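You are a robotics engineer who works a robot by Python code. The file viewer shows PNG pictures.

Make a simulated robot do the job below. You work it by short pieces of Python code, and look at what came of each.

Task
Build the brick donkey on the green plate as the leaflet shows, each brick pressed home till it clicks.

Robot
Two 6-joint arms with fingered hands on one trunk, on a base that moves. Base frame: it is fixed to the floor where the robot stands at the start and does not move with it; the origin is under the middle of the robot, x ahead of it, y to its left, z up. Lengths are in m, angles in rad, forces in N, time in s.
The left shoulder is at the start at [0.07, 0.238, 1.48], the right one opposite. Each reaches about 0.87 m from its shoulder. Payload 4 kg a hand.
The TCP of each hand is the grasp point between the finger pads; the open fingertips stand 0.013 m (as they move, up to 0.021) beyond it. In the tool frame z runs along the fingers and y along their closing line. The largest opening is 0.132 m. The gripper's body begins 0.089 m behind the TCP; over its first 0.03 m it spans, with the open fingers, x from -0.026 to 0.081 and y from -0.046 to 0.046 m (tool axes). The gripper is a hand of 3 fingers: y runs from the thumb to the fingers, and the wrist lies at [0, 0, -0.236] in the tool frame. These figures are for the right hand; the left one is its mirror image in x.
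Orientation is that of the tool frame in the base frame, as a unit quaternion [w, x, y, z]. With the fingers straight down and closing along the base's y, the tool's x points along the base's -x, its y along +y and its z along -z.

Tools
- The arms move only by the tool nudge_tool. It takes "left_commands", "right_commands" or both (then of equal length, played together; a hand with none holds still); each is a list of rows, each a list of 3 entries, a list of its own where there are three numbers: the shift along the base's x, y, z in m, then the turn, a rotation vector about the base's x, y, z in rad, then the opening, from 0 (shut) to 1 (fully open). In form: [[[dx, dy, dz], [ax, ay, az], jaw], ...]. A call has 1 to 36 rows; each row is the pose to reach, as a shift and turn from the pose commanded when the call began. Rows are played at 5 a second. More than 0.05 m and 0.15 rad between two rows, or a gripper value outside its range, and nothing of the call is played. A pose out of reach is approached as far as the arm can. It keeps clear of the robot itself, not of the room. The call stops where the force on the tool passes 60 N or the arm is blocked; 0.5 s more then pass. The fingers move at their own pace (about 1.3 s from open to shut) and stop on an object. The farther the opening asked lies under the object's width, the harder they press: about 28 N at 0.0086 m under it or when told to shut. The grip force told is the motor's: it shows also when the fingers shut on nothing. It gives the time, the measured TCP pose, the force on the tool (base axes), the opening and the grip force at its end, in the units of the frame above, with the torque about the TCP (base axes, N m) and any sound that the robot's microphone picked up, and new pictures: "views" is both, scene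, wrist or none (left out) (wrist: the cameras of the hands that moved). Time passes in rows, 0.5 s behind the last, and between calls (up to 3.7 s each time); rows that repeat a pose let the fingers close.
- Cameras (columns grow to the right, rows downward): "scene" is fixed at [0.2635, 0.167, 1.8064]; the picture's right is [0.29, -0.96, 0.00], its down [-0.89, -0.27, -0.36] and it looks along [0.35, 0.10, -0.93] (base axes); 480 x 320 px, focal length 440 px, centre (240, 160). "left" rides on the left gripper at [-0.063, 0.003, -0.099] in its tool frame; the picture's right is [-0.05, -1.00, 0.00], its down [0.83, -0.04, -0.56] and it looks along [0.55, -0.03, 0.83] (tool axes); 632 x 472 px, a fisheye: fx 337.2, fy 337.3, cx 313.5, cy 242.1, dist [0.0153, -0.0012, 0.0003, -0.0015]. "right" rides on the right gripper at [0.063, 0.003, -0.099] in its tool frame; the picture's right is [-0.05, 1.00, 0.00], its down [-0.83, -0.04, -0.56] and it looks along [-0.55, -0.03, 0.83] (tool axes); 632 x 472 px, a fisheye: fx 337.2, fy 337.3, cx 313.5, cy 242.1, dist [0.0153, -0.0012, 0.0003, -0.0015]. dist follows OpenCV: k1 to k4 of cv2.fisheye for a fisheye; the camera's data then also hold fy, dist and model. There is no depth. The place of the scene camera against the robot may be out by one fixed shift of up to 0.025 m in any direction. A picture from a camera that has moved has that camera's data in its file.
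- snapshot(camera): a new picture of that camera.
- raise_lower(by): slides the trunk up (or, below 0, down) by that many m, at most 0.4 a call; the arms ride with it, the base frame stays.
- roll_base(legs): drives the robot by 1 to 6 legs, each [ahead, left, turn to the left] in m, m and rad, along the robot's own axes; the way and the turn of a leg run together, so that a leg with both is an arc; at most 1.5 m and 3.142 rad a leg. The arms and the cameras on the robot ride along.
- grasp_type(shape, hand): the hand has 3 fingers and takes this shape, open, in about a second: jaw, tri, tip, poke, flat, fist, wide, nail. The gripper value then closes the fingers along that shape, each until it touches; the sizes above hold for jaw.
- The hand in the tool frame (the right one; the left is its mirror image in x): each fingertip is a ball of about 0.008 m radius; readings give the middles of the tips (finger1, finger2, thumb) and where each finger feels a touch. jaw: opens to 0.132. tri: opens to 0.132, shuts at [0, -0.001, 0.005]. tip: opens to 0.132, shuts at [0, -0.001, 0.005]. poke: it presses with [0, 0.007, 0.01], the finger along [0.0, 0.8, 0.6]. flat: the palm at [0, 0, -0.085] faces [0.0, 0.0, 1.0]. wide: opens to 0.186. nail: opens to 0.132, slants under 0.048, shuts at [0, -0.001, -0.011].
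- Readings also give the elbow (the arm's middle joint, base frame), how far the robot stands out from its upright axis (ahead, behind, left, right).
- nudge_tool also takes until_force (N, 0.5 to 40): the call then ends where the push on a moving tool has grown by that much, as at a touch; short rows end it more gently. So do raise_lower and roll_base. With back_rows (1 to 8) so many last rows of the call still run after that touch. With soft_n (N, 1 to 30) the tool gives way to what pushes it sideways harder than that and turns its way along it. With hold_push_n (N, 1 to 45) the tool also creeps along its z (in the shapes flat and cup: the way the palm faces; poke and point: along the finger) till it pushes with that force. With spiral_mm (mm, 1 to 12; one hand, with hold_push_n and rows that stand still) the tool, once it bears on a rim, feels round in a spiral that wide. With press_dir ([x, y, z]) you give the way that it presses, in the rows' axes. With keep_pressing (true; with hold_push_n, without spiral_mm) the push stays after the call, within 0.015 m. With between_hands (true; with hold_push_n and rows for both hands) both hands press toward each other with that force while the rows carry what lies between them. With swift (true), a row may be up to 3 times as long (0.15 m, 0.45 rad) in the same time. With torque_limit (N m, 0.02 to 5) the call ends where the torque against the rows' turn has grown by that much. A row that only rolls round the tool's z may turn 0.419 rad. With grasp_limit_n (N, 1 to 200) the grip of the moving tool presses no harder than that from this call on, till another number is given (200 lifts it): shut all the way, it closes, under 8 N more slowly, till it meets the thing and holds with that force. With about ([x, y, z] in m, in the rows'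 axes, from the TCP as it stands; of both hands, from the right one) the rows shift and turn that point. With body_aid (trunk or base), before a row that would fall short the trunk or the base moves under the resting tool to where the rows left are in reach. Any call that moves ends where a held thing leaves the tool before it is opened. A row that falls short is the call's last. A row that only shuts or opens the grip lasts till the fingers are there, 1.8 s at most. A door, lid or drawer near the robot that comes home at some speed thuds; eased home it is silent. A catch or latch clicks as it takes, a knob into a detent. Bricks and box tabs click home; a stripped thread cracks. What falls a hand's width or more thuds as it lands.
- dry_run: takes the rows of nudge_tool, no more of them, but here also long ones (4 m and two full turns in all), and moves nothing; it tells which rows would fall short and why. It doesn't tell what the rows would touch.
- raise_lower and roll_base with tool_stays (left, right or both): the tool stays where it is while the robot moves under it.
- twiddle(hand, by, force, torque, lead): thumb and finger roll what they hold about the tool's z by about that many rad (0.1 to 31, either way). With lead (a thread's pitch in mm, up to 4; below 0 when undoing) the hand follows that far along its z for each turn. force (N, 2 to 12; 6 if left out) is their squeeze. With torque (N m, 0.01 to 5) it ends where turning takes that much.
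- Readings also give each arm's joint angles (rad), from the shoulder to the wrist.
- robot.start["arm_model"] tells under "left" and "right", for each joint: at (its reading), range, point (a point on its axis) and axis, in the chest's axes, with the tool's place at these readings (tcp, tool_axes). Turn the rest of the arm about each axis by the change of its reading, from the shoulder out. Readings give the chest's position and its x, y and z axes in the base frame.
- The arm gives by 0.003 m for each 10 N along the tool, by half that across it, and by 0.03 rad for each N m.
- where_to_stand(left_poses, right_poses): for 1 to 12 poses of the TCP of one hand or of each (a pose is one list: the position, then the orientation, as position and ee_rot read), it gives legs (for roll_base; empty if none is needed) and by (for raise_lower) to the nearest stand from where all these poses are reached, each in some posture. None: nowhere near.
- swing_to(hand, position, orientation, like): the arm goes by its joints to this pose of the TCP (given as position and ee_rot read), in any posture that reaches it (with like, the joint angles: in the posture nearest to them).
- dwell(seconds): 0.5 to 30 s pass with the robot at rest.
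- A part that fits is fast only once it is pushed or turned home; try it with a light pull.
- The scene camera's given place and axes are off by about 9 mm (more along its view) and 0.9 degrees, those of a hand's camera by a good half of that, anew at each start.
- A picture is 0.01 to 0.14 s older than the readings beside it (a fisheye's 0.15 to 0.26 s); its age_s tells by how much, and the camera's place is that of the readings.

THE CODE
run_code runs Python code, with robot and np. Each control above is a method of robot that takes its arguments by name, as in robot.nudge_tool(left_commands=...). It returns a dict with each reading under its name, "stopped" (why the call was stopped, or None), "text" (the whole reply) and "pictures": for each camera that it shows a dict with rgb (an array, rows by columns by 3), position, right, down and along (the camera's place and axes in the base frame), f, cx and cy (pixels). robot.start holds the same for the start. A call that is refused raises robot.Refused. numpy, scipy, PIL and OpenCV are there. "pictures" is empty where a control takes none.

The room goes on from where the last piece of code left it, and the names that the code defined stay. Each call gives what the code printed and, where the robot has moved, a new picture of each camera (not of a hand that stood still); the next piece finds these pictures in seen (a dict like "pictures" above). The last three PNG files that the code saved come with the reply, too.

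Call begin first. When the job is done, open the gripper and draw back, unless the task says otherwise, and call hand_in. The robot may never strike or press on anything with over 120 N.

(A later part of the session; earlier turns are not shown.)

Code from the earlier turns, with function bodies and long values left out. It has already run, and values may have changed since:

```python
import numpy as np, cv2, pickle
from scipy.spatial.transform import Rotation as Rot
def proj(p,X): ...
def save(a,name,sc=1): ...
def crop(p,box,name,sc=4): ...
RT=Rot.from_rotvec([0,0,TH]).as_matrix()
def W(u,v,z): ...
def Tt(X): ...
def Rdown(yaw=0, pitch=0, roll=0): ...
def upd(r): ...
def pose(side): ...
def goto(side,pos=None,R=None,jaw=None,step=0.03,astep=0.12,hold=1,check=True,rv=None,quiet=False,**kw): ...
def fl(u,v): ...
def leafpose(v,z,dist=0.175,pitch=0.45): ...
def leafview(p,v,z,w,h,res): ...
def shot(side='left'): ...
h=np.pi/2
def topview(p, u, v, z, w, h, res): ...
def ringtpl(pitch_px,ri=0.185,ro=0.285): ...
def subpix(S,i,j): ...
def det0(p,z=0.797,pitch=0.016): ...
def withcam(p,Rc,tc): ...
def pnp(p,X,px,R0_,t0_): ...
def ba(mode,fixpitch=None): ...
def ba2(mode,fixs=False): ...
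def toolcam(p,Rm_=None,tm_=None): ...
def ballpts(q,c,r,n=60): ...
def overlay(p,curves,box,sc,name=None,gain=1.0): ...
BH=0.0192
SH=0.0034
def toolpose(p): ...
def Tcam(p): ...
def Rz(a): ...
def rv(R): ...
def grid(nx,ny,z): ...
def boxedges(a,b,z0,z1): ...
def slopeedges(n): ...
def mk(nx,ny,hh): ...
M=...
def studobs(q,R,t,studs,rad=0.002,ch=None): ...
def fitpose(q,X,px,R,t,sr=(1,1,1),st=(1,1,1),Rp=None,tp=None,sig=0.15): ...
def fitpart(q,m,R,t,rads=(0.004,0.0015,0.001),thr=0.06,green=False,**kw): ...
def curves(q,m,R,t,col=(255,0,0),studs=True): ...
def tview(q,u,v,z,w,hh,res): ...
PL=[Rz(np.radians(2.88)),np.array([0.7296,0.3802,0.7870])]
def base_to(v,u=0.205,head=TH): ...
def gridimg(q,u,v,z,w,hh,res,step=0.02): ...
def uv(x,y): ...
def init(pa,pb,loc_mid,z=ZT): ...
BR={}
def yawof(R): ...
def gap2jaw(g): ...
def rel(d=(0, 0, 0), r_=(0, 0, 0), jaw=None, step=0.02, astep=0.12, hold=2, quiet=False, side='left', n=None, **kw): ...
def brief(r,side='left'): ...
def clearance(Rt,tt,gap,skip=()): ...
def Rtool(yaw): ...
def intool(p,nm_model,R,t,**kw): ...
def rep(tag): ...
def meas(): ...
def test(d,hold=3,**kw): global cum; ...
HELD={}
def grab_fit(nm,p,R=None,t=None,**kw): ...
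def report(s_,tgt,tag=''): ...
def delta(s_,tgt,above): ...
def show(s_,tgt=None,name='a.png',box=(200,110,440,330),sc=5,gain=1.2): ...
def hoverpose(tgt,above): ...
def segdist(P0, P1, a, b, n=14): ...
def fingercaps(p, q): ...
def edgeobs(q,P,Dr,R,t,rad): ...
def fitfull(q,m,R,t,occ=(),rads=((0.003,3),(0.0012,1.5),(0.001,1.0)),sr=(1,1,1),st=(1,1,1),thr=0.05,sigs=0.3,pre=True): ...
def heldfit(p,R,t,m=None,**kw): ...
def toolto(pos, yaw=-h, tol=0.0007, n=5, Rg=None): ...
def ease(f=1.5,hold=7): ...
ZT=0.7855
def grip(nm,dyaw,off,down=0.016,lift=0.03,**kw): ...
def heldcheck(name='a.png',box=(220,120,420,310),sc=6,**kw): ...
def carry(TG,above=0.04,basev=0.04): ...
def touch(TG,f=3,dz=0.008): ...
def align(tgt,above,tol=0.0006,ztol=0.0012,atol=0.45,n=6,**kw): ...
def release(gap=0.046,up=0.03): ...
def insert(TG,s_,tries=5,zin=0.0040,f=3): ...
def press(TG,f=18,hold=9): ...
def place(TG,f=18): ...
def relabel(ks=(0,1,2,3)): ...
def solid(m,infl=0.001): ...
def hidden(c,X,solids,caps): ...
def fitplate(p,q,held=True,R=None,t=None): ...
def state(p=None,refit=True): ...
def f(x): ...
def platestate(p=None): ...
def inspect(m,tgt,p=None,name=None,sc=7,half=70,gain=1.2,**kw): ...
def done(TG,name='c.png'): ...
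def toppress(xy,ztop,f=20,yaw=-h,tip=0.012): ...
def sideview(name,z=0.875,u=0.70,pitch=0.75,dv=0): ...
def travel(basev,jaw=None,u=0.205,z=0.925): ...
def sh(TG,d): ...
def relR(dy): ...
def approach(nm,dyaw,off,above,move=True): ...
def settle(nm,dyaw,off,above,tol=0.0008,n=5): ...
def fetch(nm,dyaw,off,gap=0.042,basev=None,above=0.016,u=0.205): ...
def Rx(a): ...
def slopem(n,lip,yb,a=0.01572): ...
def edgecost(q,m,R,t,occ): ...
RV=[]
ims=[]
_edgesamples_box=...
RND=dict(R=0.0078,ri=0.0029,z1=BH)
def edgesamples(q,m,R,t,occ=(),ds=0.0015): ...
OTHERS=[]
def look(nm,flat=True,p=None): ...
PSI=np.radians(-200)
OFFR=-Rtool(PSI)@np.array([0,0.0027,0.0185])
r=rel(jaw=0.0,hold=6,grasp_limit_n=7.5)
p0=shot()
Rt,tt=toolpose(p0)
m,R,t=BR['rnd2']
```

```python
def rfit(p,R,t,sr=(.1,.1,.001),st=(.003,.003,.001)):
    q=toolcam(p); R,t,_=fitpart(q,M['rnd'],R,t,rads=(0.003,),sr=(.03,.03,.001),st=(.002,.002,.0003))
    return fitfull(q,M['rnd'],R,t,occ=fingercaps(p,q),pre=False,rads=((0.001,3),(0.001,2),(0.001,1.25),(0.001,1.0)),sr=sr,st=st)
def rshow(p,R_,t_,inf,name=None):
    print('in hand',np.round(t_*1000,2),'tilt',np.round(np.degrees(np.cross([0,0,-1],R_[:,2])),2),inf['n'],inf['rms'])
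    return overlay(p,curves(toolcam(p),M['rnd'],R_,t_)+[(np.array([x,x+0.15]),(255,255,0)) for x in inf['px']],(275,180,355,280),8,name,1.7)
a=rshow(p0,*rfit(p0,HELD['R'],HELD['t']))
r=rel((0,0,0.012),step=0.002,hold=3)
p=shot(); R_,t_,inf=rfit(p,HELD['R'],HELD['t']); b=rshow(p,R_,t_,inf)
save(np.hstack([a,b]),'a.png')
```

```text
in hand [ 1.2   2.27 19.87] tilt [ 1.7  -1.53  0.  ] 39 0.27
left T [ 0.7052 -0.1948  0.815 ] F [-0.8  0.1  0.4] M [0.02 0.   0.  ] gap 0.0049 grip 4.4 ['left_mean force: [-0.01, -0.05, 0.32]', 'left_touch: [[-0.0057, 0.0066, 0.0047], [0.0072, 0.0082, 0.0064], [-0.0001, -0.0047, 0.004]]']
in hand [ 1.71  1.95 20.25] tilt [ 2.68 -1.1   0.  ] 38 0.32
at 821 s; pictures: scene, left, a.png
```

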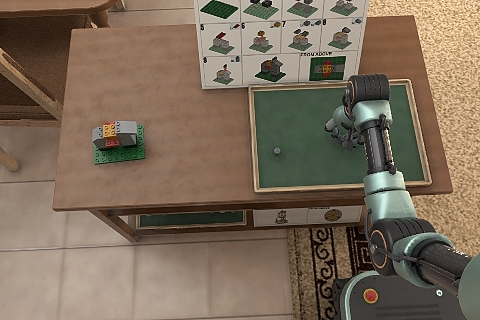

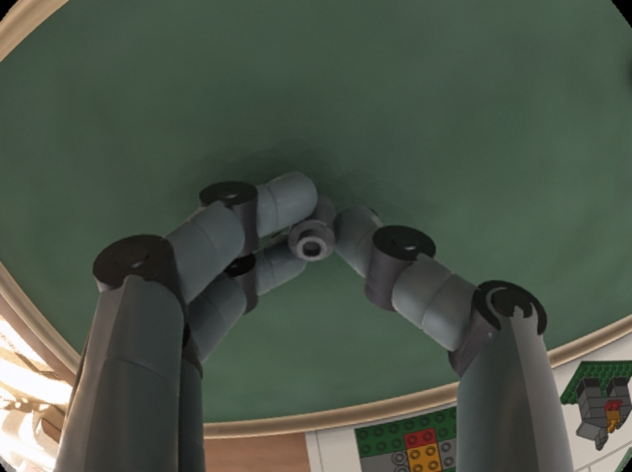

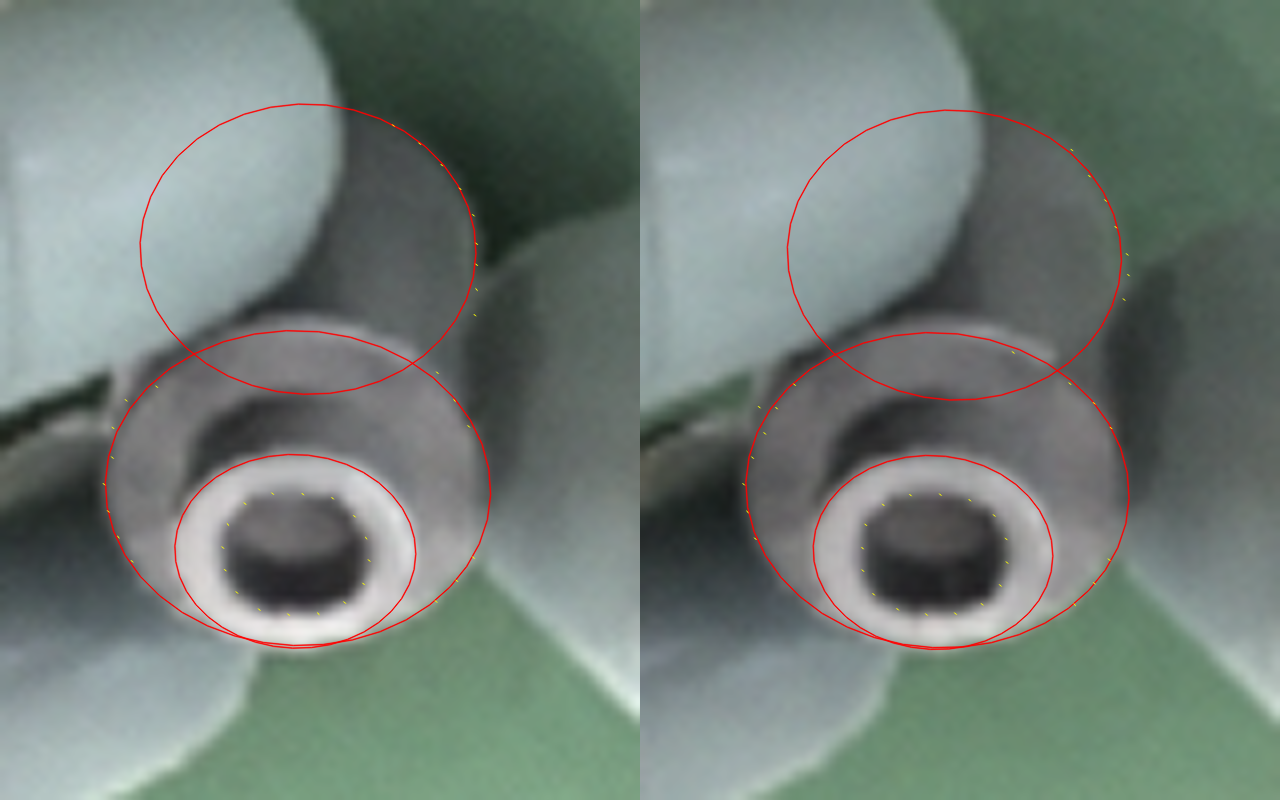

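```python
Rt,tt=toolpose(p0); print('floor depth in hand',(tt[2]-ZT)*1000)
def rfit(p,R,t,sr=(.05,.05,.001),st=(.003,.003,.00005)):
    q=toolcam(p); R,t,_=fitpart(q,M['rnd'],R,t,rads=(0.003,),sr=(.03,.03,.001),st=(.002,.002,.00005))
    return fitfull(q,M['rnd'],R,t,occ=fingercaps(p,q),pre=False,rads=((0.001,2.5),(0.001,1.75),(0.001,1.25)),sr=sr,st=st)
t_0=HELD['t'].copy(); t_0[2]=0.0185
a=rshow(p0,*rfit(p0,HELD['R'],t_0)); R_,t_,inf=rfit(p,HELD['R'],t_0); b=rshow(p,R_,t_,inf)
save(np.hstack([a,b]),'a.png')
HELD.update(R=R_,t=t_); del BR['rnd2']
goto('left',W(0.69,-0.20,0.895),None,step=0.015,hold=0,quiet=True)
r=upd(robot.raise_lower(by=0.05)); brief(r)
base_to(0.04)
p=shot(); R_,t_,inf=rfit(p,HELD['R'],HELD['t']); rshow(p,R_,t_,inf,'b.png');
```

```text
floor depth in hand 18.315912857519876
in hand [ 0.39  2.49 18.51] tilt [ 1.26 -1.02  0.  ] 46 0.41
in hand [ 0.31  2.17 18.51] tilt [ 2.28 -1.37  0.  ] 43 0.62
left T [ 0.69   -0.2015  0.9431] F [-1.1 -0.5 -1.1] M [0.   0.03 0.  ] gap 0.005 grip 6.0 ['left_touch: [[-0.0062, 0.006, 0.0048], [0.007, 0.0086, 0.0054], [0.0004, -0.0054, 0.0041]]']
base [0.208 0.049] 0.332 None L [0.694 0.333 0.944] gap 0.0051
in hand [ 0.52  2.58 18.51] tilt [ 0.12 -0.82  0.  ] 44 0.58
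at 828 s; pictures: scene, right, left, a.png, b.png
```

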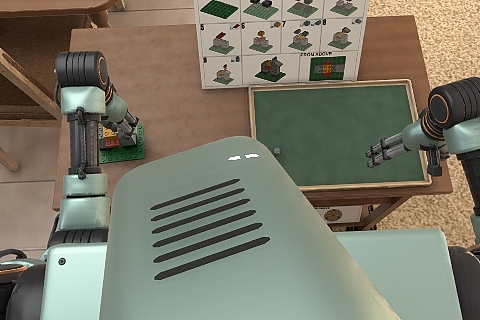

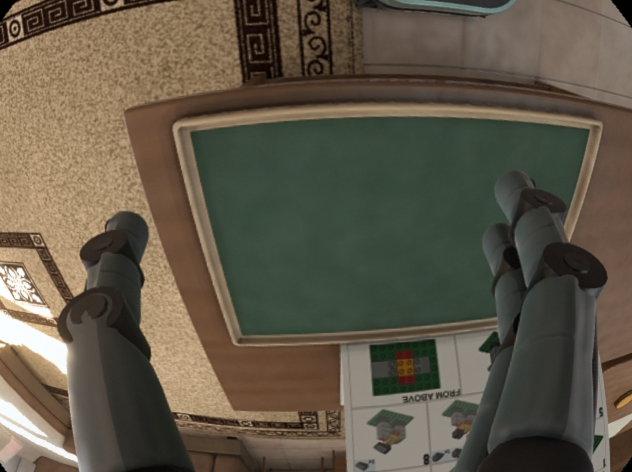

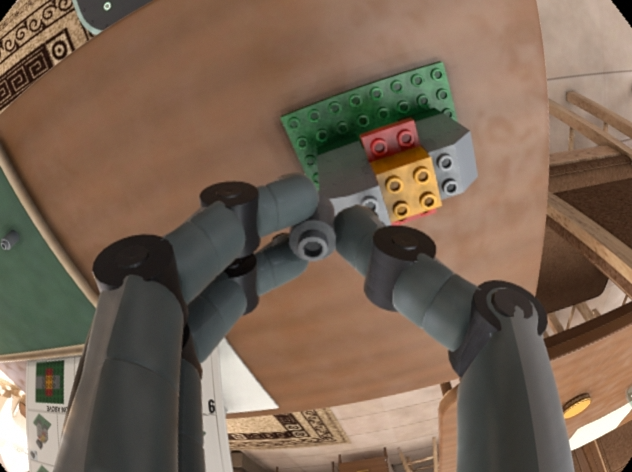

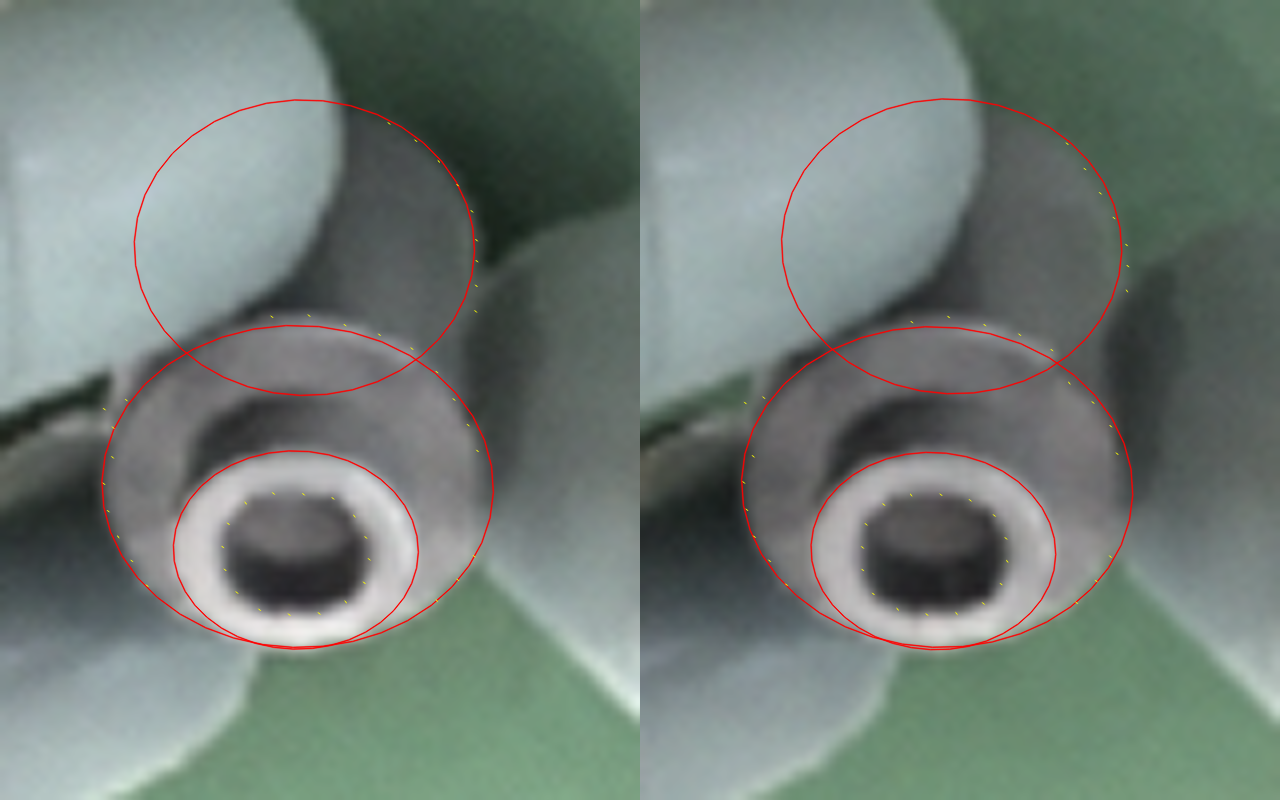

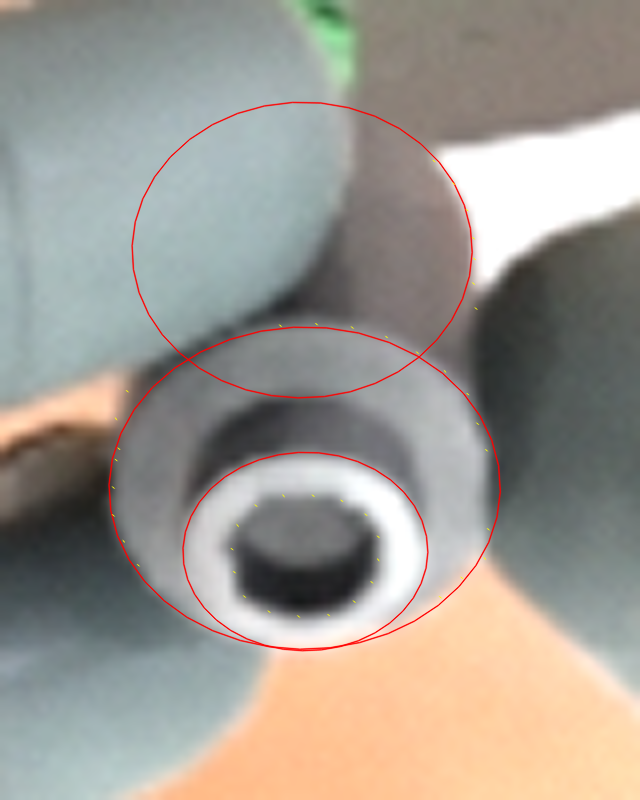

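```python
HELD.update(R=Rot.from_matrix([R_,HELD['R']]).mean().as_matrix(),t=(t_+HELD['t'])/2)
HKW=dict(sr=(.012,.012,.001),st=(.001,.001,.0001))
TG=(np.radians(-8),np.array([0.008,-0.024,5*BH]))
pos,R=hoverpose(TG,0.025)
goto('left',np.r_[pos[:2],0.944],R,hold=0,step=0.015,quiet=True)
goto('left',pos,R,hold=3,step=0.01)
s_=align(TG,0.012,tol=0.001,n=3,atol=1.2)
s_=align(TG,0.0062,n=5,atol=1.2,tol=0.0005)
s_=touch(TG,f=1.8,dz=0.007); show(s_,TG,box=(230,130,400,300),sc=6,gain=1.4)
```

```text
left T [0.7356 0.3581 0.9239] F [-0.1  0.8  0.2] M [ 0.01 -0.    0.  ] gap 0.0051 grip 6.0 ['left_mean force: [-0.04, 0.46, -0.04]', 'left_touch: [[-0.0065, 0.007, 0.0048], [0.0077, 0.0079, 0.0051], [0.0002, -0.005, 0.0039]]']
align err mm [-0.81 -0.14 23.14] deg [-0.95  0.23 -0.1 ] | hand [ 0.61  2.6  18.53] 45 0.46 | plate [0.7261 0.3781 0.7863] 4.63 19 0.18
align err mm [-0.03  0.83 13.01] deg [-0.64  0.7  -0.13] | hand [ 0.37  2.6  18.52] 43 0.49 | plate [0.7263 0.3777 0.7872] 4.63 18 0.22
align err mm [ 0.    0.81 13.01] deg [-0.69  0.67 -0.13] | hand [ 0.41  2.59 18.53] 44 0.53 | plate [0.7263 0.3777 0.7872] 4.63 18 0.22
align err mm [0.6  0.78 6.24] deg [ 0.28  0.07 -0.11] | hand [ 0.22  2.87 18.51] 38 0.4 | plate [0.726  0.3781 0.7869] 4.66 18 0.21
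align err mm [-0.58  0.3   6.55] deg [-0.08  0.54 -0.07] | hand [ 0.09  3.05 18.5 ] 41 0.4 | plate [0.7258 0.379  0.7865] 4.6 19 0.21
align err mm [ 0.47 -0.19  6.82] deg [ 0.53 -0.   -0.06] | hand [ 0.18  2.76 18.5 ] 39 0.39 | plate [0.7258 0.3779 0.7859] 4.62 19 0.26
left T [0.7358 0.3594 0.9033] F [-0.6 -0.4 -1.5] M [-0.   -0.01 -0.02] gap 0.0049 grip 6.6 ['left_touch: [[-0.0055, 0.0067, 0.0053], [0.0067, 0.0077, 0.0046], [0.0004, -0.005, 0.0032]]', "stopped in row 6 (left hand): the force on the tool changed by as much as was asked; the commanded pose now lies on the row's line, as far along as the tool got"]
touch err mm [-0.4  -0.12  3.08] deg [ 0.27 -0.25 -0.1 ] | hand [ 0.26  2.39 18.51] 41 0.48 | plate [0.7251 0.3789 0.7864] 4.67 19 0.17
at 838 s; pictures: scene, left, a.png
```

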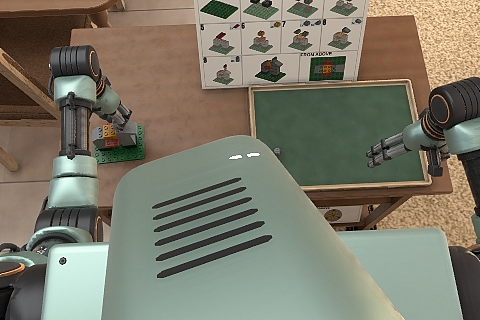

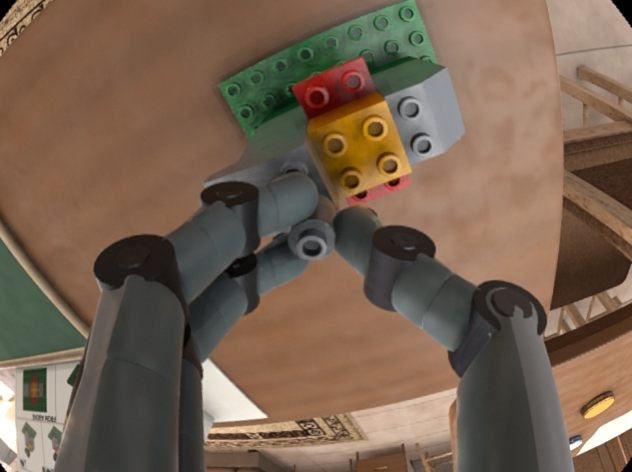

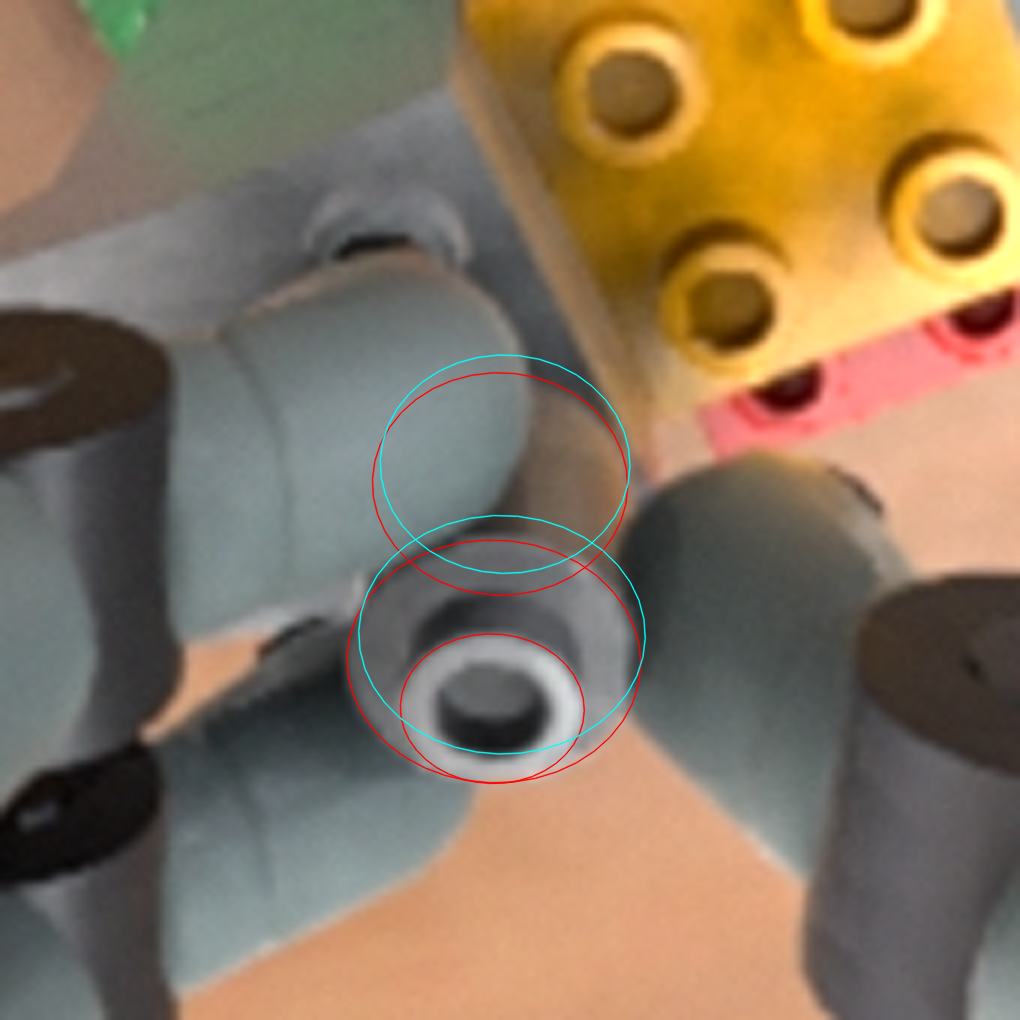

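```python
HKW=dict(sr=(.02,.02,.001),st=(.001,.001,.001))
r,s_=press(TG,7,hold=8); show(s_,TG,box=(230,130,400,300),sc=6,gain=1.4)
```

```text
left T [0.7366 0.3593 0.9001] F [-0.1 -0.6  6.4] M [-0.02  0.09  0.05] gap 0.0049 grip 7.4 ['left_mean force: [-0.73, 0.46, 4.9]', 'left_touch: [[-0.0105, 0.007, 0.0091], [0.0067, 0.0074, 0.0055], [0.0001, -0.0054, 0.0041]]', 'heard: click']
pressed err mm [ 0.32 -0.14 -0.25] deg [ 0.82  0.09 -0.02] | hand [ 0.48  2.11 18.17] 41 0.5 | plate [0.7258 0.3788 0.7865] 4.54 19 0.22
at 840 s; pictures: scene, left, a.png
```

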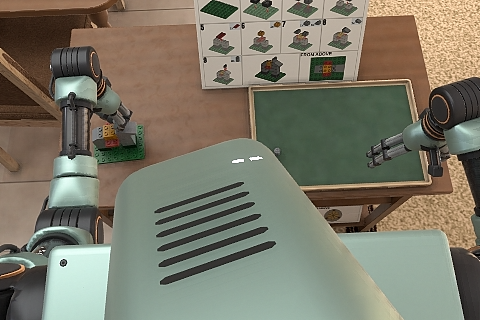

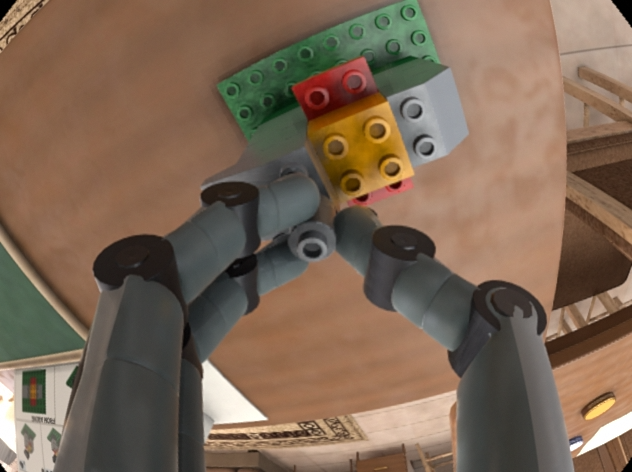

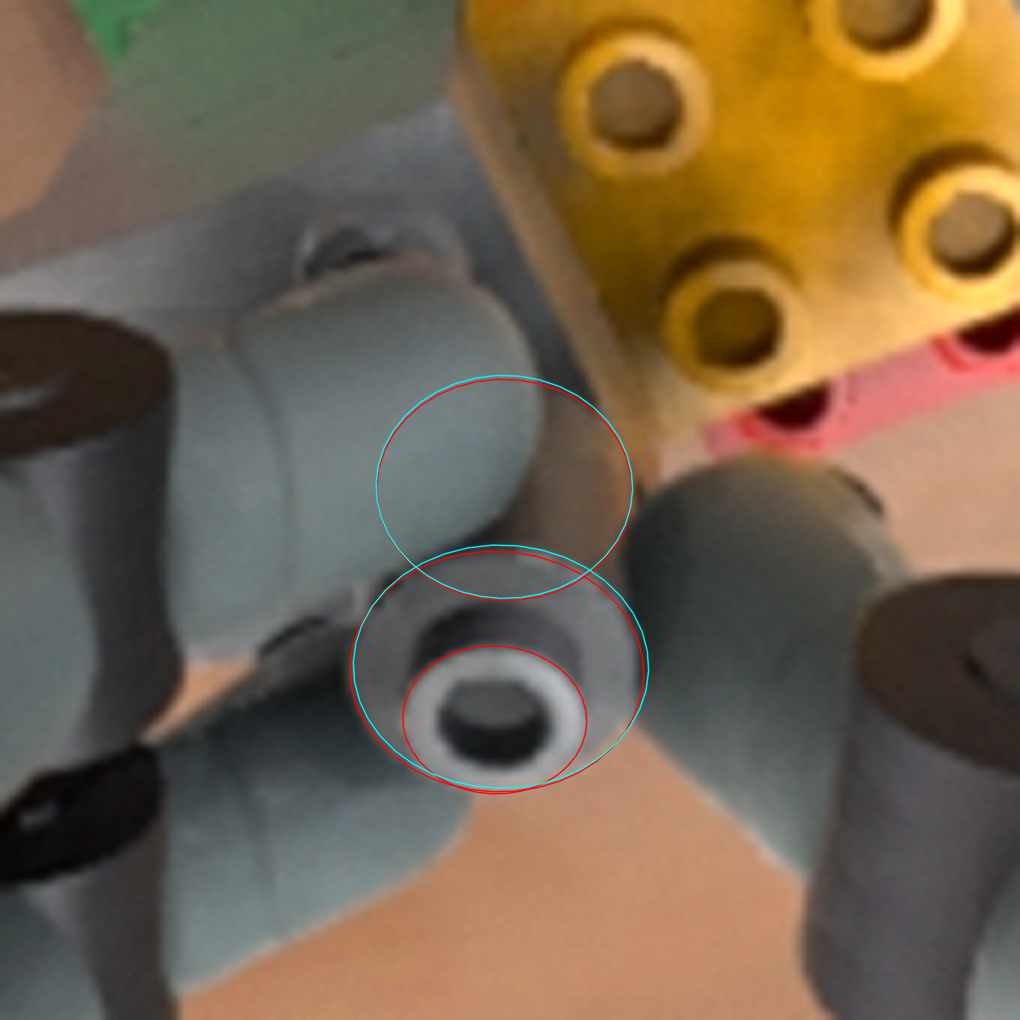

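```python
r=ease(1.0,hold=6); brief(r)
r=rel(jaw=gap2jaw(0.026),hold=4)
r=rel((0,0,0.04),step=0.004,hold=3)
done(TG)
c=Tt(pose('left')[0]); goto('left',W(0.69,0.335,0.945),Rdown(PSI),hold=0,quiet=True)
base_to(-0.32)
m,R,t=BR['rnd1']
goto('left',W(*(t+OFFR+[0,0,0.07])),RT@Rtool(PSI),hold=0,quiet=True)
goto('left',W(*(t+OFFR+[0,0,0.035])),RT@Rtool(PSI),hold=3,quiet=True)
settle('rnd1',PSI,OFFR,0.018,n=3,tol=0.001)
rel((0,0,-0.018),step=0.002,until_force=2,hold=2)
settle('rnd1',PSI,OFFR,0.0,tol=0.0007,n=6)
r=rel(jaw=0.0,hold=6,grasp_limit_n=7.5); print(r['left_fingertips'])
p0=shot(); Rt,tt=toolpose(p0); m,R,t=BR['rnd1']; HELD.update(nm='rnd1',m=m,R=Rt.T@R,t=Rt.T@(t-tt)); print(HELD['t'],tt[2]-ZT)
a=rshow(p0,*rfit(p0,HELD['R'],HELD['t']))
r=rel((0,0,0.012),step=0.002,hold=3)
p=shot(); R_,t_,inf=rfit(p,HELD['R'],HELD['t']); b=rshow(p,R_,t_,inf)
save(np.hstack([a,b]),'a.png')
```

```text
left T [0.7374 0.3581 0.9003] F [-0.2 -0.7  1.5] M [0.03 0.01 0.03] gap 0.0049 grip 5.0 ['left_mean force: [-0.31, 0.29, 1.96]', 'left_touch: [[-0.0096, 0.0072, 0.0075], [0.0071, 0.008, 0.0049], [0.0001, -0.005, 0.004]]']
left T [0.7375 0.3577 0.9003] F [-0.2  0.4 -0.5] M [-0.02 -0.02  0.01] gap 0.0273 grip 0.1 ['left_mean force: [-0.07, 0.2, 0.77]']
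left T [0.7356 0.3569 0.9401] F [-0.8  0.4  0.6] M [-0.02  0.02  0.  ] gap 0.0273 grip 0.1 ['left_mean force: [-0.28, -0.28, 0.13]']
base [ 0.206 -0.323] 0.328 None L [ 0.69  -0.045  0.947] gap 0.0273
rnd1 [ 0.6823 -0.0249  0.7853] [-0.  -0.1 -0. ] 74 0.33
  delta mm [ -2.4   0.8 -14.7] deg [-0.2  0.  -0.1]
rnd1 [ 0.6821 -0.0273  0.7859] [-0.1 -0.   0. ] 67 0.41
  delta mm [ 0.2 -2.2  0.1] deg [-0.2  0.  -0.1]
rnd1 [ 0.6827 -0.027   0.7851] [-0.1 -0.  -0. ] 71 0.39
  delta mm [ 0.8  0.  -0.7] deg [-0.2  0.  -0.2]
left T [ 0.6812 -0.0266  0.8049] F [0.4 0.2 0.5] M [ 0.    0.04 -0.01] gap 0.0273 grip 0.1 ['left_mean force: [-0.06, -0.07, 0.0]']
rnd1 [ 0.6827 -0.0275  0.7855] [-0.1  0.  -0. ] 66 0.49
  delta mm [ 2.   1.7 -1.5] deg [-0.2  0.  -0.1]
rnd1 [ 0.6826 -0.0274  0.7858] [-0.2  0.1 -0. ] 67 0.41
  delta mm [-0.8 -0.1 -0.6] deg [-0.1  0.  -0.2]
rnd1 [ 0.6833 -0.0282  0.785 ] [-0.1  0.  -0. ] 69 0.44
  delta mm [ 0.7 -0.  -0.9] deg [-0.2 -0.  -0.2]
rnd1 [ 0.6827 -0.0277  0.7858] [-0.2  0.   0. ] 69 0.53
  delta mm [0.8 0.  0.5] deg [-0.1  0.1 -0.1]
rnd1 [ 0.6828 -0.0277  0.7855] [-0.2  0.  -0. ] 70 0.48
  delta mm [0.  0.5 0.2] deg [-0.2  0.  -0.1]
left T [ 0.6833 -0.0253  0.8039] F [0.4 1.  0.1] M [-0.03 -0.03  0.02] gap 0.0058 grip 6.7 ['left_mean force: [-0.06, 0.06, 0.01]', 'left_touch: [[-0.0058, 0.0082, 0.0049], [0.0057, 0.0075, 0.0046], [-0.0006, -0.0045, 0.0044]]']
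[[-0.011, 0.0115, 0.0045], [0.011, 0.0105, 0.0062], [0.0002, -0.0116, 0.0032]]
[-6.78139228e-05  2.42190317e-03  1.82682962e-02] 0.01827581521109156
in hand [-1.01  2.54 18.27] tilt [ 1.86 -0.66  0.  ] 45 0.49
left T [ 0.6845 -0.0247  0.8152] F [ 0.7 -0.1  0.2] M [ 0.02  0.   -0.04] gap 0.0056 grip 7.2 ['left_mean force: [0.17, -0.12, -0.22]', 'left_touch: [[-0.0063, 0.0089, 0.004], [0.006, 0.0073, 0.0051], [-0.0019, -0.0053, 0.0035]]']
in hand [-0.87  2.5  18.27] tilt [ 1.93 -0.21  0.  ] 40 0.37
at 865 s; pictures: scene, right, left, c.png, a.png
```

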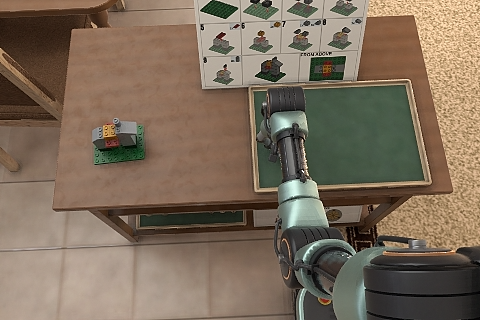

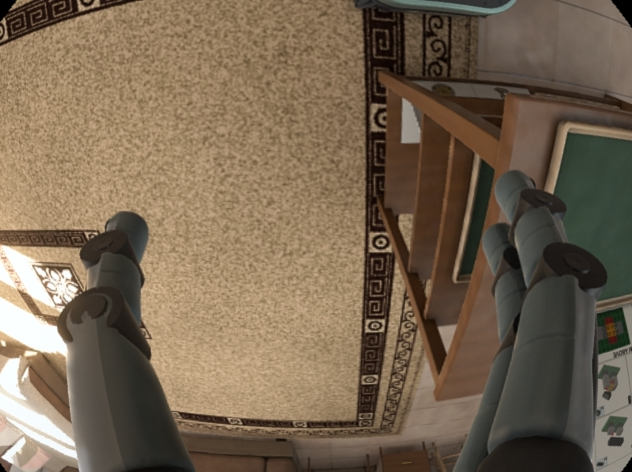

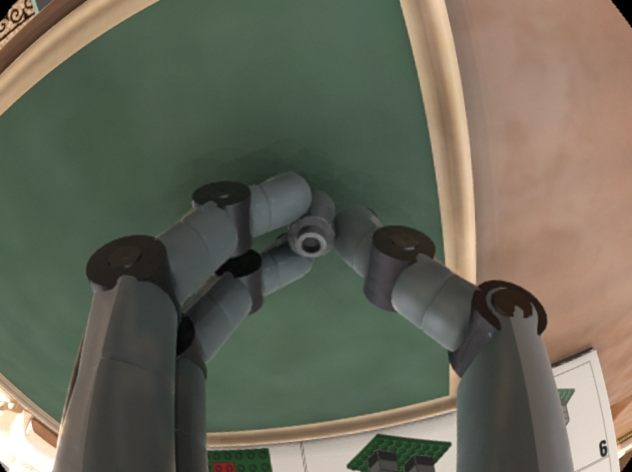

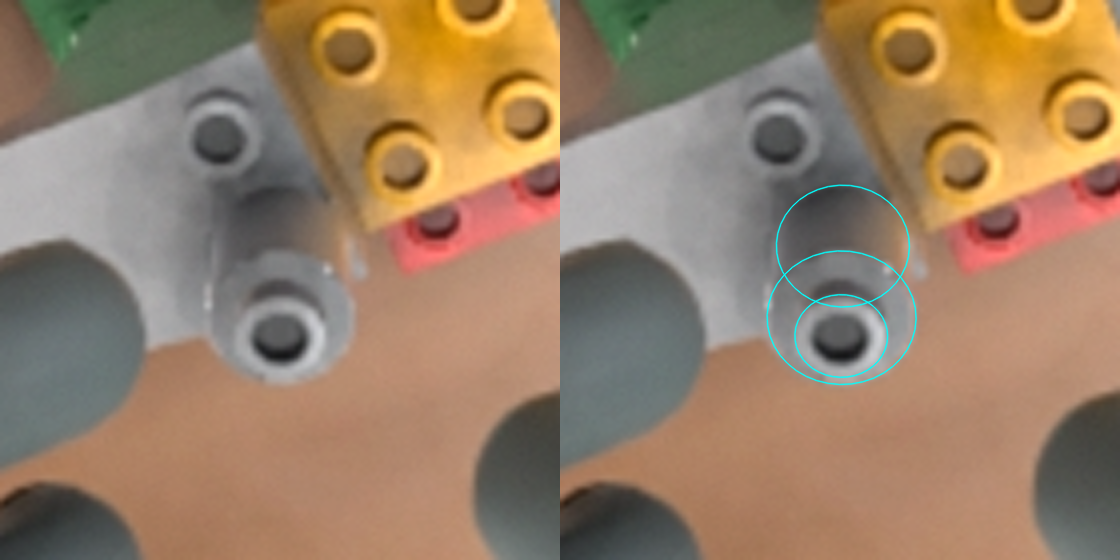

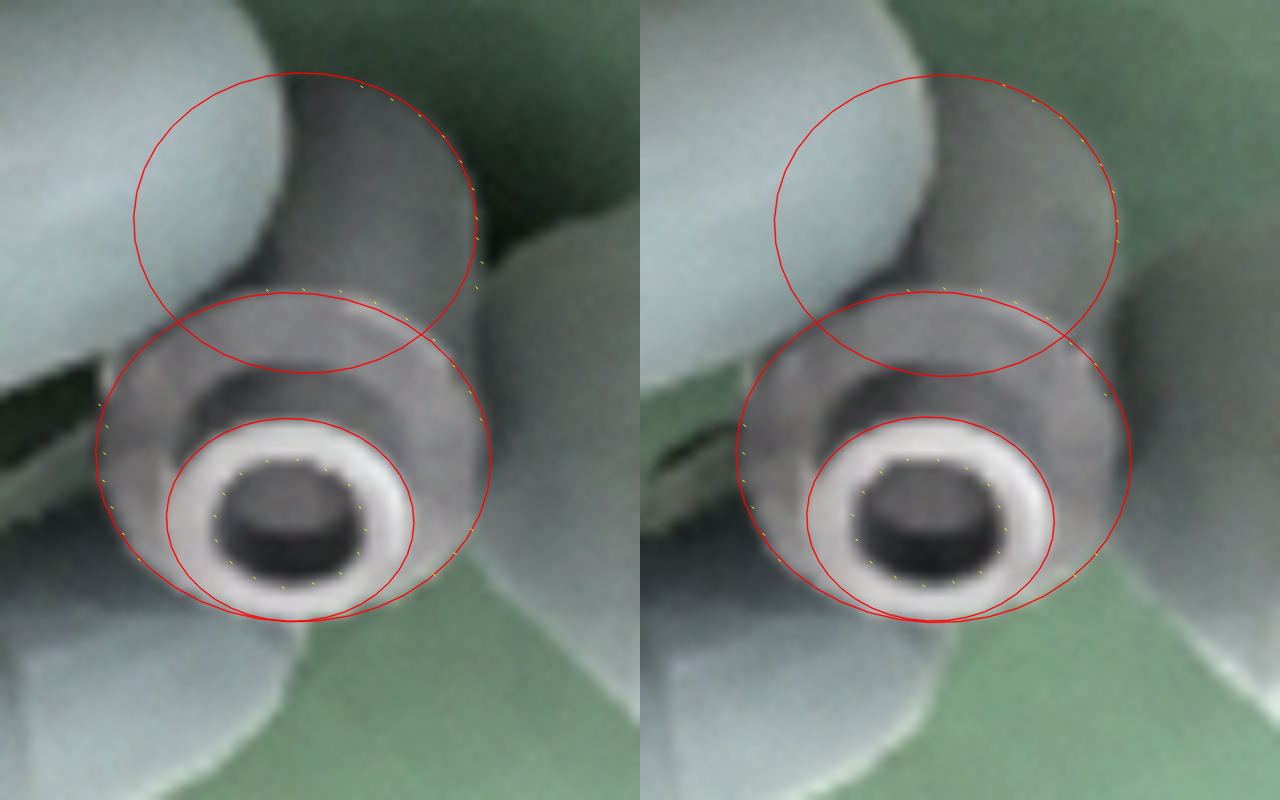

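```python
HELD.update(R=R_,t=t_); del BR['rnd1']
goto('left',W(0.685,-0.04,0.945),None,step=0.015,hold=0,quiet=True)
base_to(0.04)
p=shot(); R_,t_,inf=rfit(p,HELD['R'],HELD['t']); rshow(p,R_,t_,inf)
HELD.update(R=Rot.from_matrix([R_,HELD['R']]).mean().as_matrix(),t=(t_+HELD['t'])/2)
HKW=dict(sr=(.012,.012,.001),st=(.001,.001,.0001))
TG=(np.radians(-6),np.array([-0.008,-0.024,5*BH]))
pos,R=hoverpose(sh(TG,(-0.007,0,0)),0.032)
goto('left',np.r_[pos[:2],0.945],R,hold=0,step=0.015,quiet=True)
goto('left',pos,R,hold=3,step=0.01)
s_=align(sh(TG,(-0.005,0,0)),0.028,tol=0.001,n=3,atol=1.2)
r=rel((0,0,-0.019),step=0.002,until_force=2,hold=2)
s_=align(sh(TG,(-0.0025,0,0)),0.0075,tol=0.001,n=3,atol=1.2)
show(s_,TG,box=(230,150,400,320),sc=6,gain=1.4)
```

```text
base [0.205 0.038] 0.325 None L [0.686 0.322 0.946] gap 0.0054
in hand [-1.05  2.81 18.28] tilt [ 0.45 -0.9   0.  ] 49 0.67
left T [0.7154 0.3573 0.9326] F [ 0.1 -0.1 -0.7] M [-0.01  0.01  0.01] gap 0.0048 grip 5.1 ['left_mean force: [-0.03, 0.18, -0.39]', 'left_touch: [[-0.0067, 0.0078, 0.005], [0.0059, 0.0069, 0.0064], [-0.0002, -0.0054, 0.0037]]']
align err mm [-1.5   0.9  31.42] deg [ 1.07  0.33 -0.1 ] | hand [-1.08  2.38 18.29] 46 0.58 | plate [0.726  0.3785 0.7865] 4.64 21 0.17
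align err mm [-0.4   1.04 29.11] deg [ 0.19  0.4  -0.02] | hand [-1.15  2.39 18.3 ] 47 0.52 | plate [0.7241 0.3777 0.7867] 4.63 21 0.17
align err mm [ 0.5   0.43 28.69] deg [ 0.16  0.37 -0.07] | hand [-1.13  2.35 18.3 ] 45 0.49 | plate [0.725  0.378  0.7865] 4.66 21 0.16
left T [0.7187 0.3554 0.9099] F [ 0.4 -0.   0.5] M [0. 0. 0.] gap 0.0048 grip 5.2 ['left_mean force: [0.22, 0.23, 0.2]', 'left_touch: [[-0.0069, 0.0079, 0.0048], [0.0065, 0.0076, 0.0063], [-0.0002, -0.0055, 0.0039]]']
align err mm [-1.19 -0.58  8.91] deg [ 0.16  0.53 -0.07] | hand [-1.21  2.38 18.3 ] 48 0.59 | plate [0.726  0.3785 0.7867] 4.71 21 0.21
align err mm [-0.25 -0.5   8.15] deg [-0.37 -0.25 -0.05] | hand [-1.18  2.66 18.31] 44 0.37 | plate [0.7255 0.3786 0.7866] 4.64 22 0.26
at 878 s; pictures: scene, right, left, a.png
```

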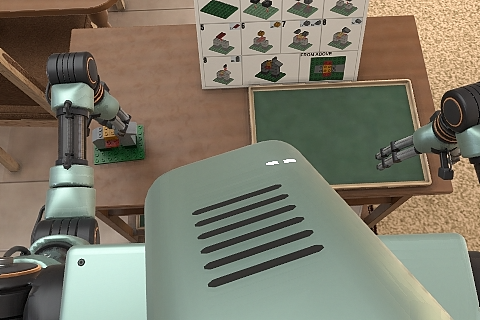

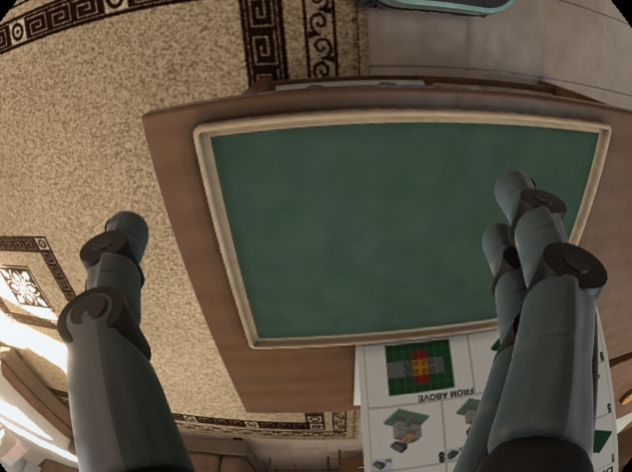

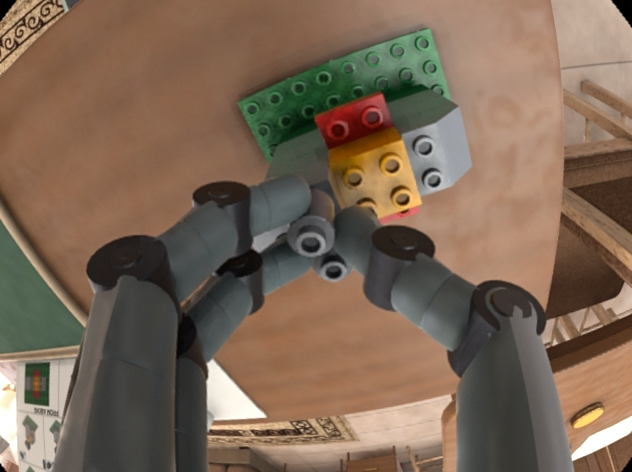

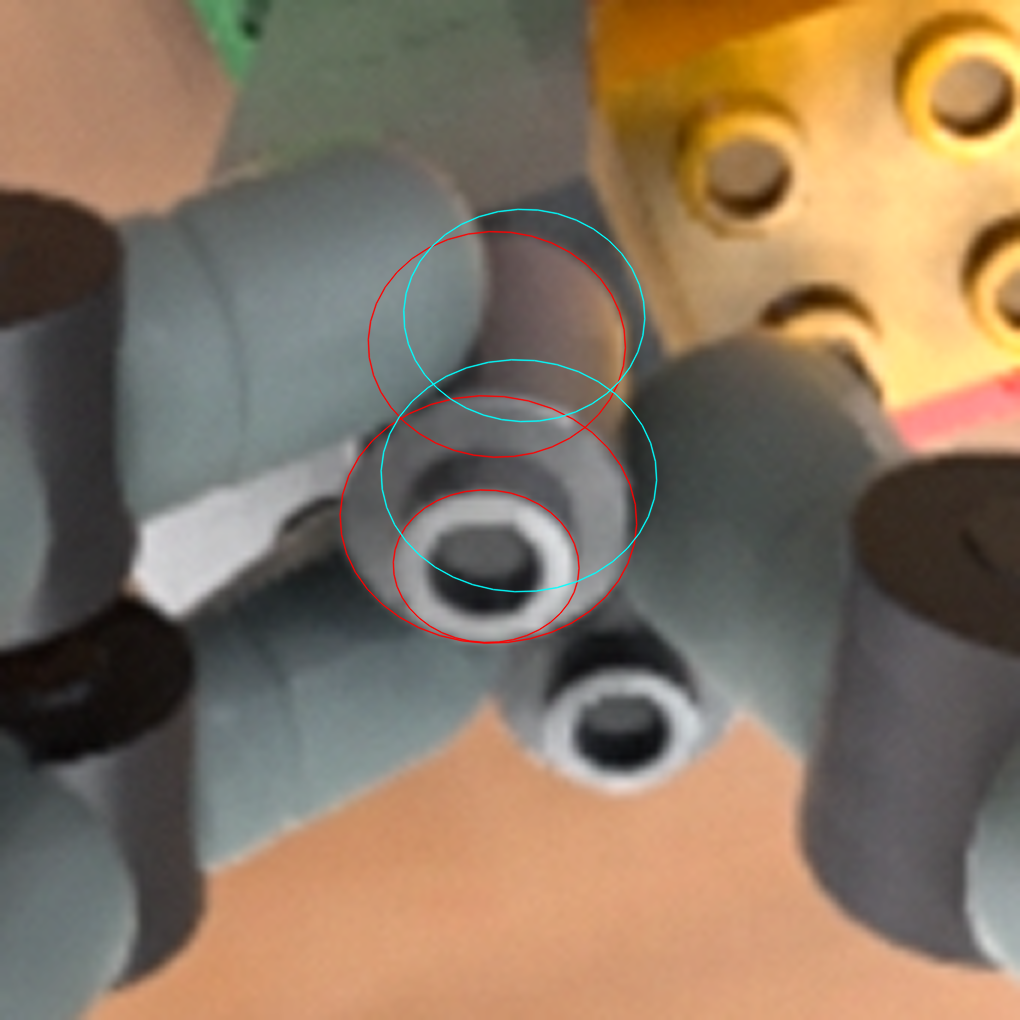

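```python
s_=align(sh(TG,(-0.0003,0,0)),0.0062,n=6,atol=1.2,tol=0.0005)
s_=touch(TG,f=1.8,dz=0.007); show(s_,TG,box=(230,150,400,320),sc=6,gain=1.4)
```

```text
align err mm [-2.47 -0.49  8.16] deg [-0.35 -0.22 -0.05] | hand [-1.2   2.66 18.31] 44 0.35 | plate [0.7255 0.3786 0.7866] 4.64 22 0.25
align err mm [-1.31 -0.37  6.82] deg [-0.32 -0.25 -0.05] | hand [-1.19  2.64 18.31] 44 0.38 | plate [0.7252 0.3783 0.7863] 4.7 20 0.16
align err mm [-1.04 -0.17  6.16] deg [-0.31 -0.17 -0.44] | hand [-1.21  2.67 18.3 ] 43 0.35 | plate [0.7261 0.3797 0.7861] 5.02 21 0.22
align err mm [-0.89 -0.48  7.48] deg [-0.37 -0.26 -0.81] | hand [-1.18  2.65 18.31] 44 0.42 | plate [0.7278 0.3793 0.7871] 5.47 20 0.19
align err mm [-1.03 -0.13  5.89] deg [-0.28 -0.13 -0.85] | hand [-1.22  2.66 18.31] 44 0.34 | plate [0.7271 0.379  0.7863] 5.43 20 0.21
align err mm [-0.94 -0.35  6.12] deg [-0.26 -0.16 -1.21] | hand [-1.23  2.65 18.31] 44 0.38 | plate [0.727  0.3789 0.7874] 5.81 20 0.17
left T [0.7226 0.3578 0.9052] F [ 0.8 -0.3  0.1] M [-0.04 -0.02  0.  ] gap 0.0043 grip 4.6 ['left_touch: [[-0.0065, 0.0081, 0.0044], [0.0067, 0.006, 0.0056], [0.0001, -0.0052, 0.0035]]', "stopped in row 4 (left hand): the force on the tool changed by as much as was asked; the commanded pose now lies on the row's line, as far along as the tool got"]
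touch err mm [-1.59 -0.11  4.94] deg [-0.47  0.25 -1.31] | hand [-1.23  2.66 18.31] 45 0.47 | plate [0.7277 0.379  0.7869] 5.87 21 0.19
at 884 s; pictures: scene, left, a.png
```

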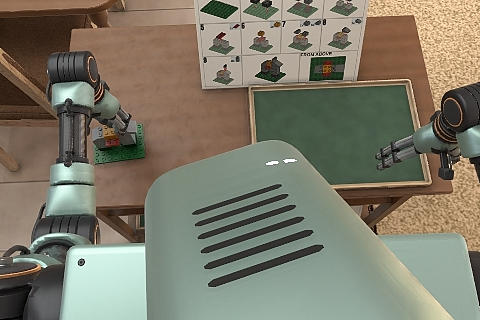

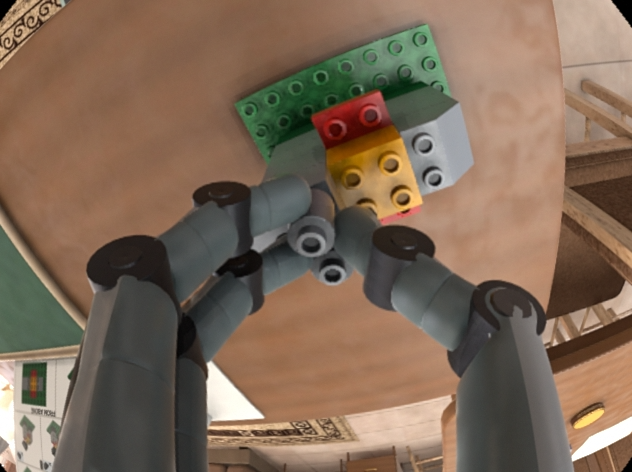

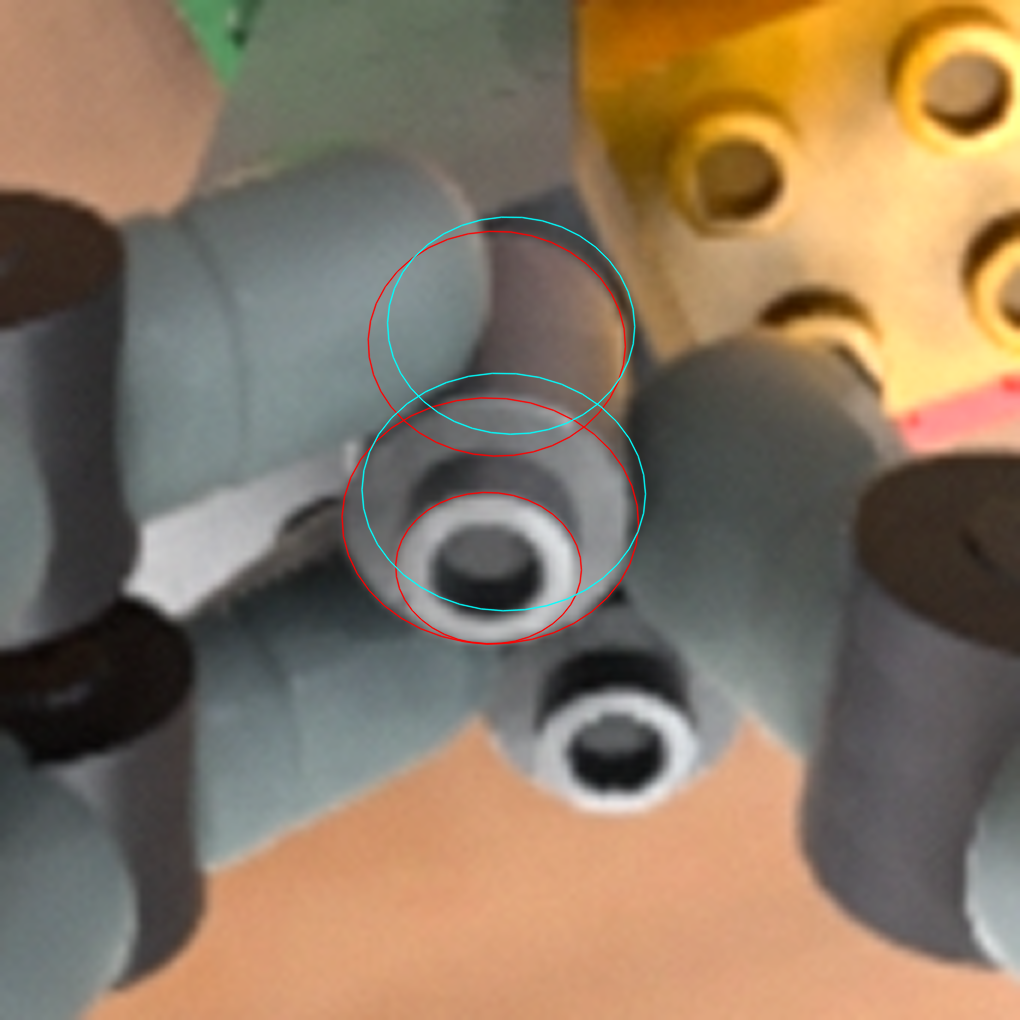

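```python
PL[0]=Rz(np.radians(5.87)); PL[1][:2]=[0.7277,0.379]
rel((-0.002,0,0.002),hold=0,quiet=True); r=rel((-0.002,0,0.034),step=0.004,hold=3); tips=np.array(r['left_fingertips']); print(tips)
s_=state(); report(s_,TG,'up'); HELD.update(R=s_['Rh'],t=s_['th'])
ax=(HELD['t']+HELD['R'][:,2]*0.0135)[:2]; print(ax)
for a in range(-130,-100,4):
    n_=ax+0.016*np.array([np.sin(np.radians(a)),np.cos(np.radians(a))]); n2=ax+0.016*np.array([-np.sin(np.radians(a)),np.cos(np.radians(a))])
    print(a,np.round(np.linalg.norm(tips[:,:2]-n_,axis=1)*1000,1),'other side',np.round(np.linalg.norm(tips[:,:2]-n2,axis=1)*1000,1))
```

```text
left T [0.7188 0.3572 0.9417] F [-0.3  0.1  0.8] M [-0.02 -0.03  0.03] gap 0.0043 grip 5.3 ['left_mean force: [0.02, -0.33, 0.02]', 'left_touch: [[-0.0067, 0.0084, 0.0046], [0.0061, 0.0073, 0.0064], [-0.0001, -0.0053, 0.0035]]']
[[-0.011   0.0115  0.0045]
 [ 0.011   0.0105  0.0062]
 [ 0.0001 -0.0107  0.0039]]
up err mm [-5.74 -0.18 41.31] deg [-0.35 -0.07 -1.26] | hand [-1.11  2.6  18.3 ] 42 0.61 | plate [0.7281 0.3799 0.7862] 5.89 22 0.23
[-0.00092652  0.00300291]
-130 [18.9 30.  13.7] other side [29.2 17.8 11.7]
-126 [18.1 30.1 14.6] other side [29.2 16.9 12.7]
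-122 [17.3 30.1 15.5] other side [29.1 16.1 13.6]
-118 [16.5 30.1 16.4] other side [29.  15.2 14.5]
-114 [15.7 30.  17.2] other side [28.9 14.3 15.4]
-110 [14.8 29.9 18. ] other side [28.7 13.3 16.2]
-106 [14.  29.8 18.9] other side [28.5 12.4 17.1]
-102 [13.1 29.6 19.6] other side [28.3 11.4 17.9]
at 887 s; pictures: scene, left
```

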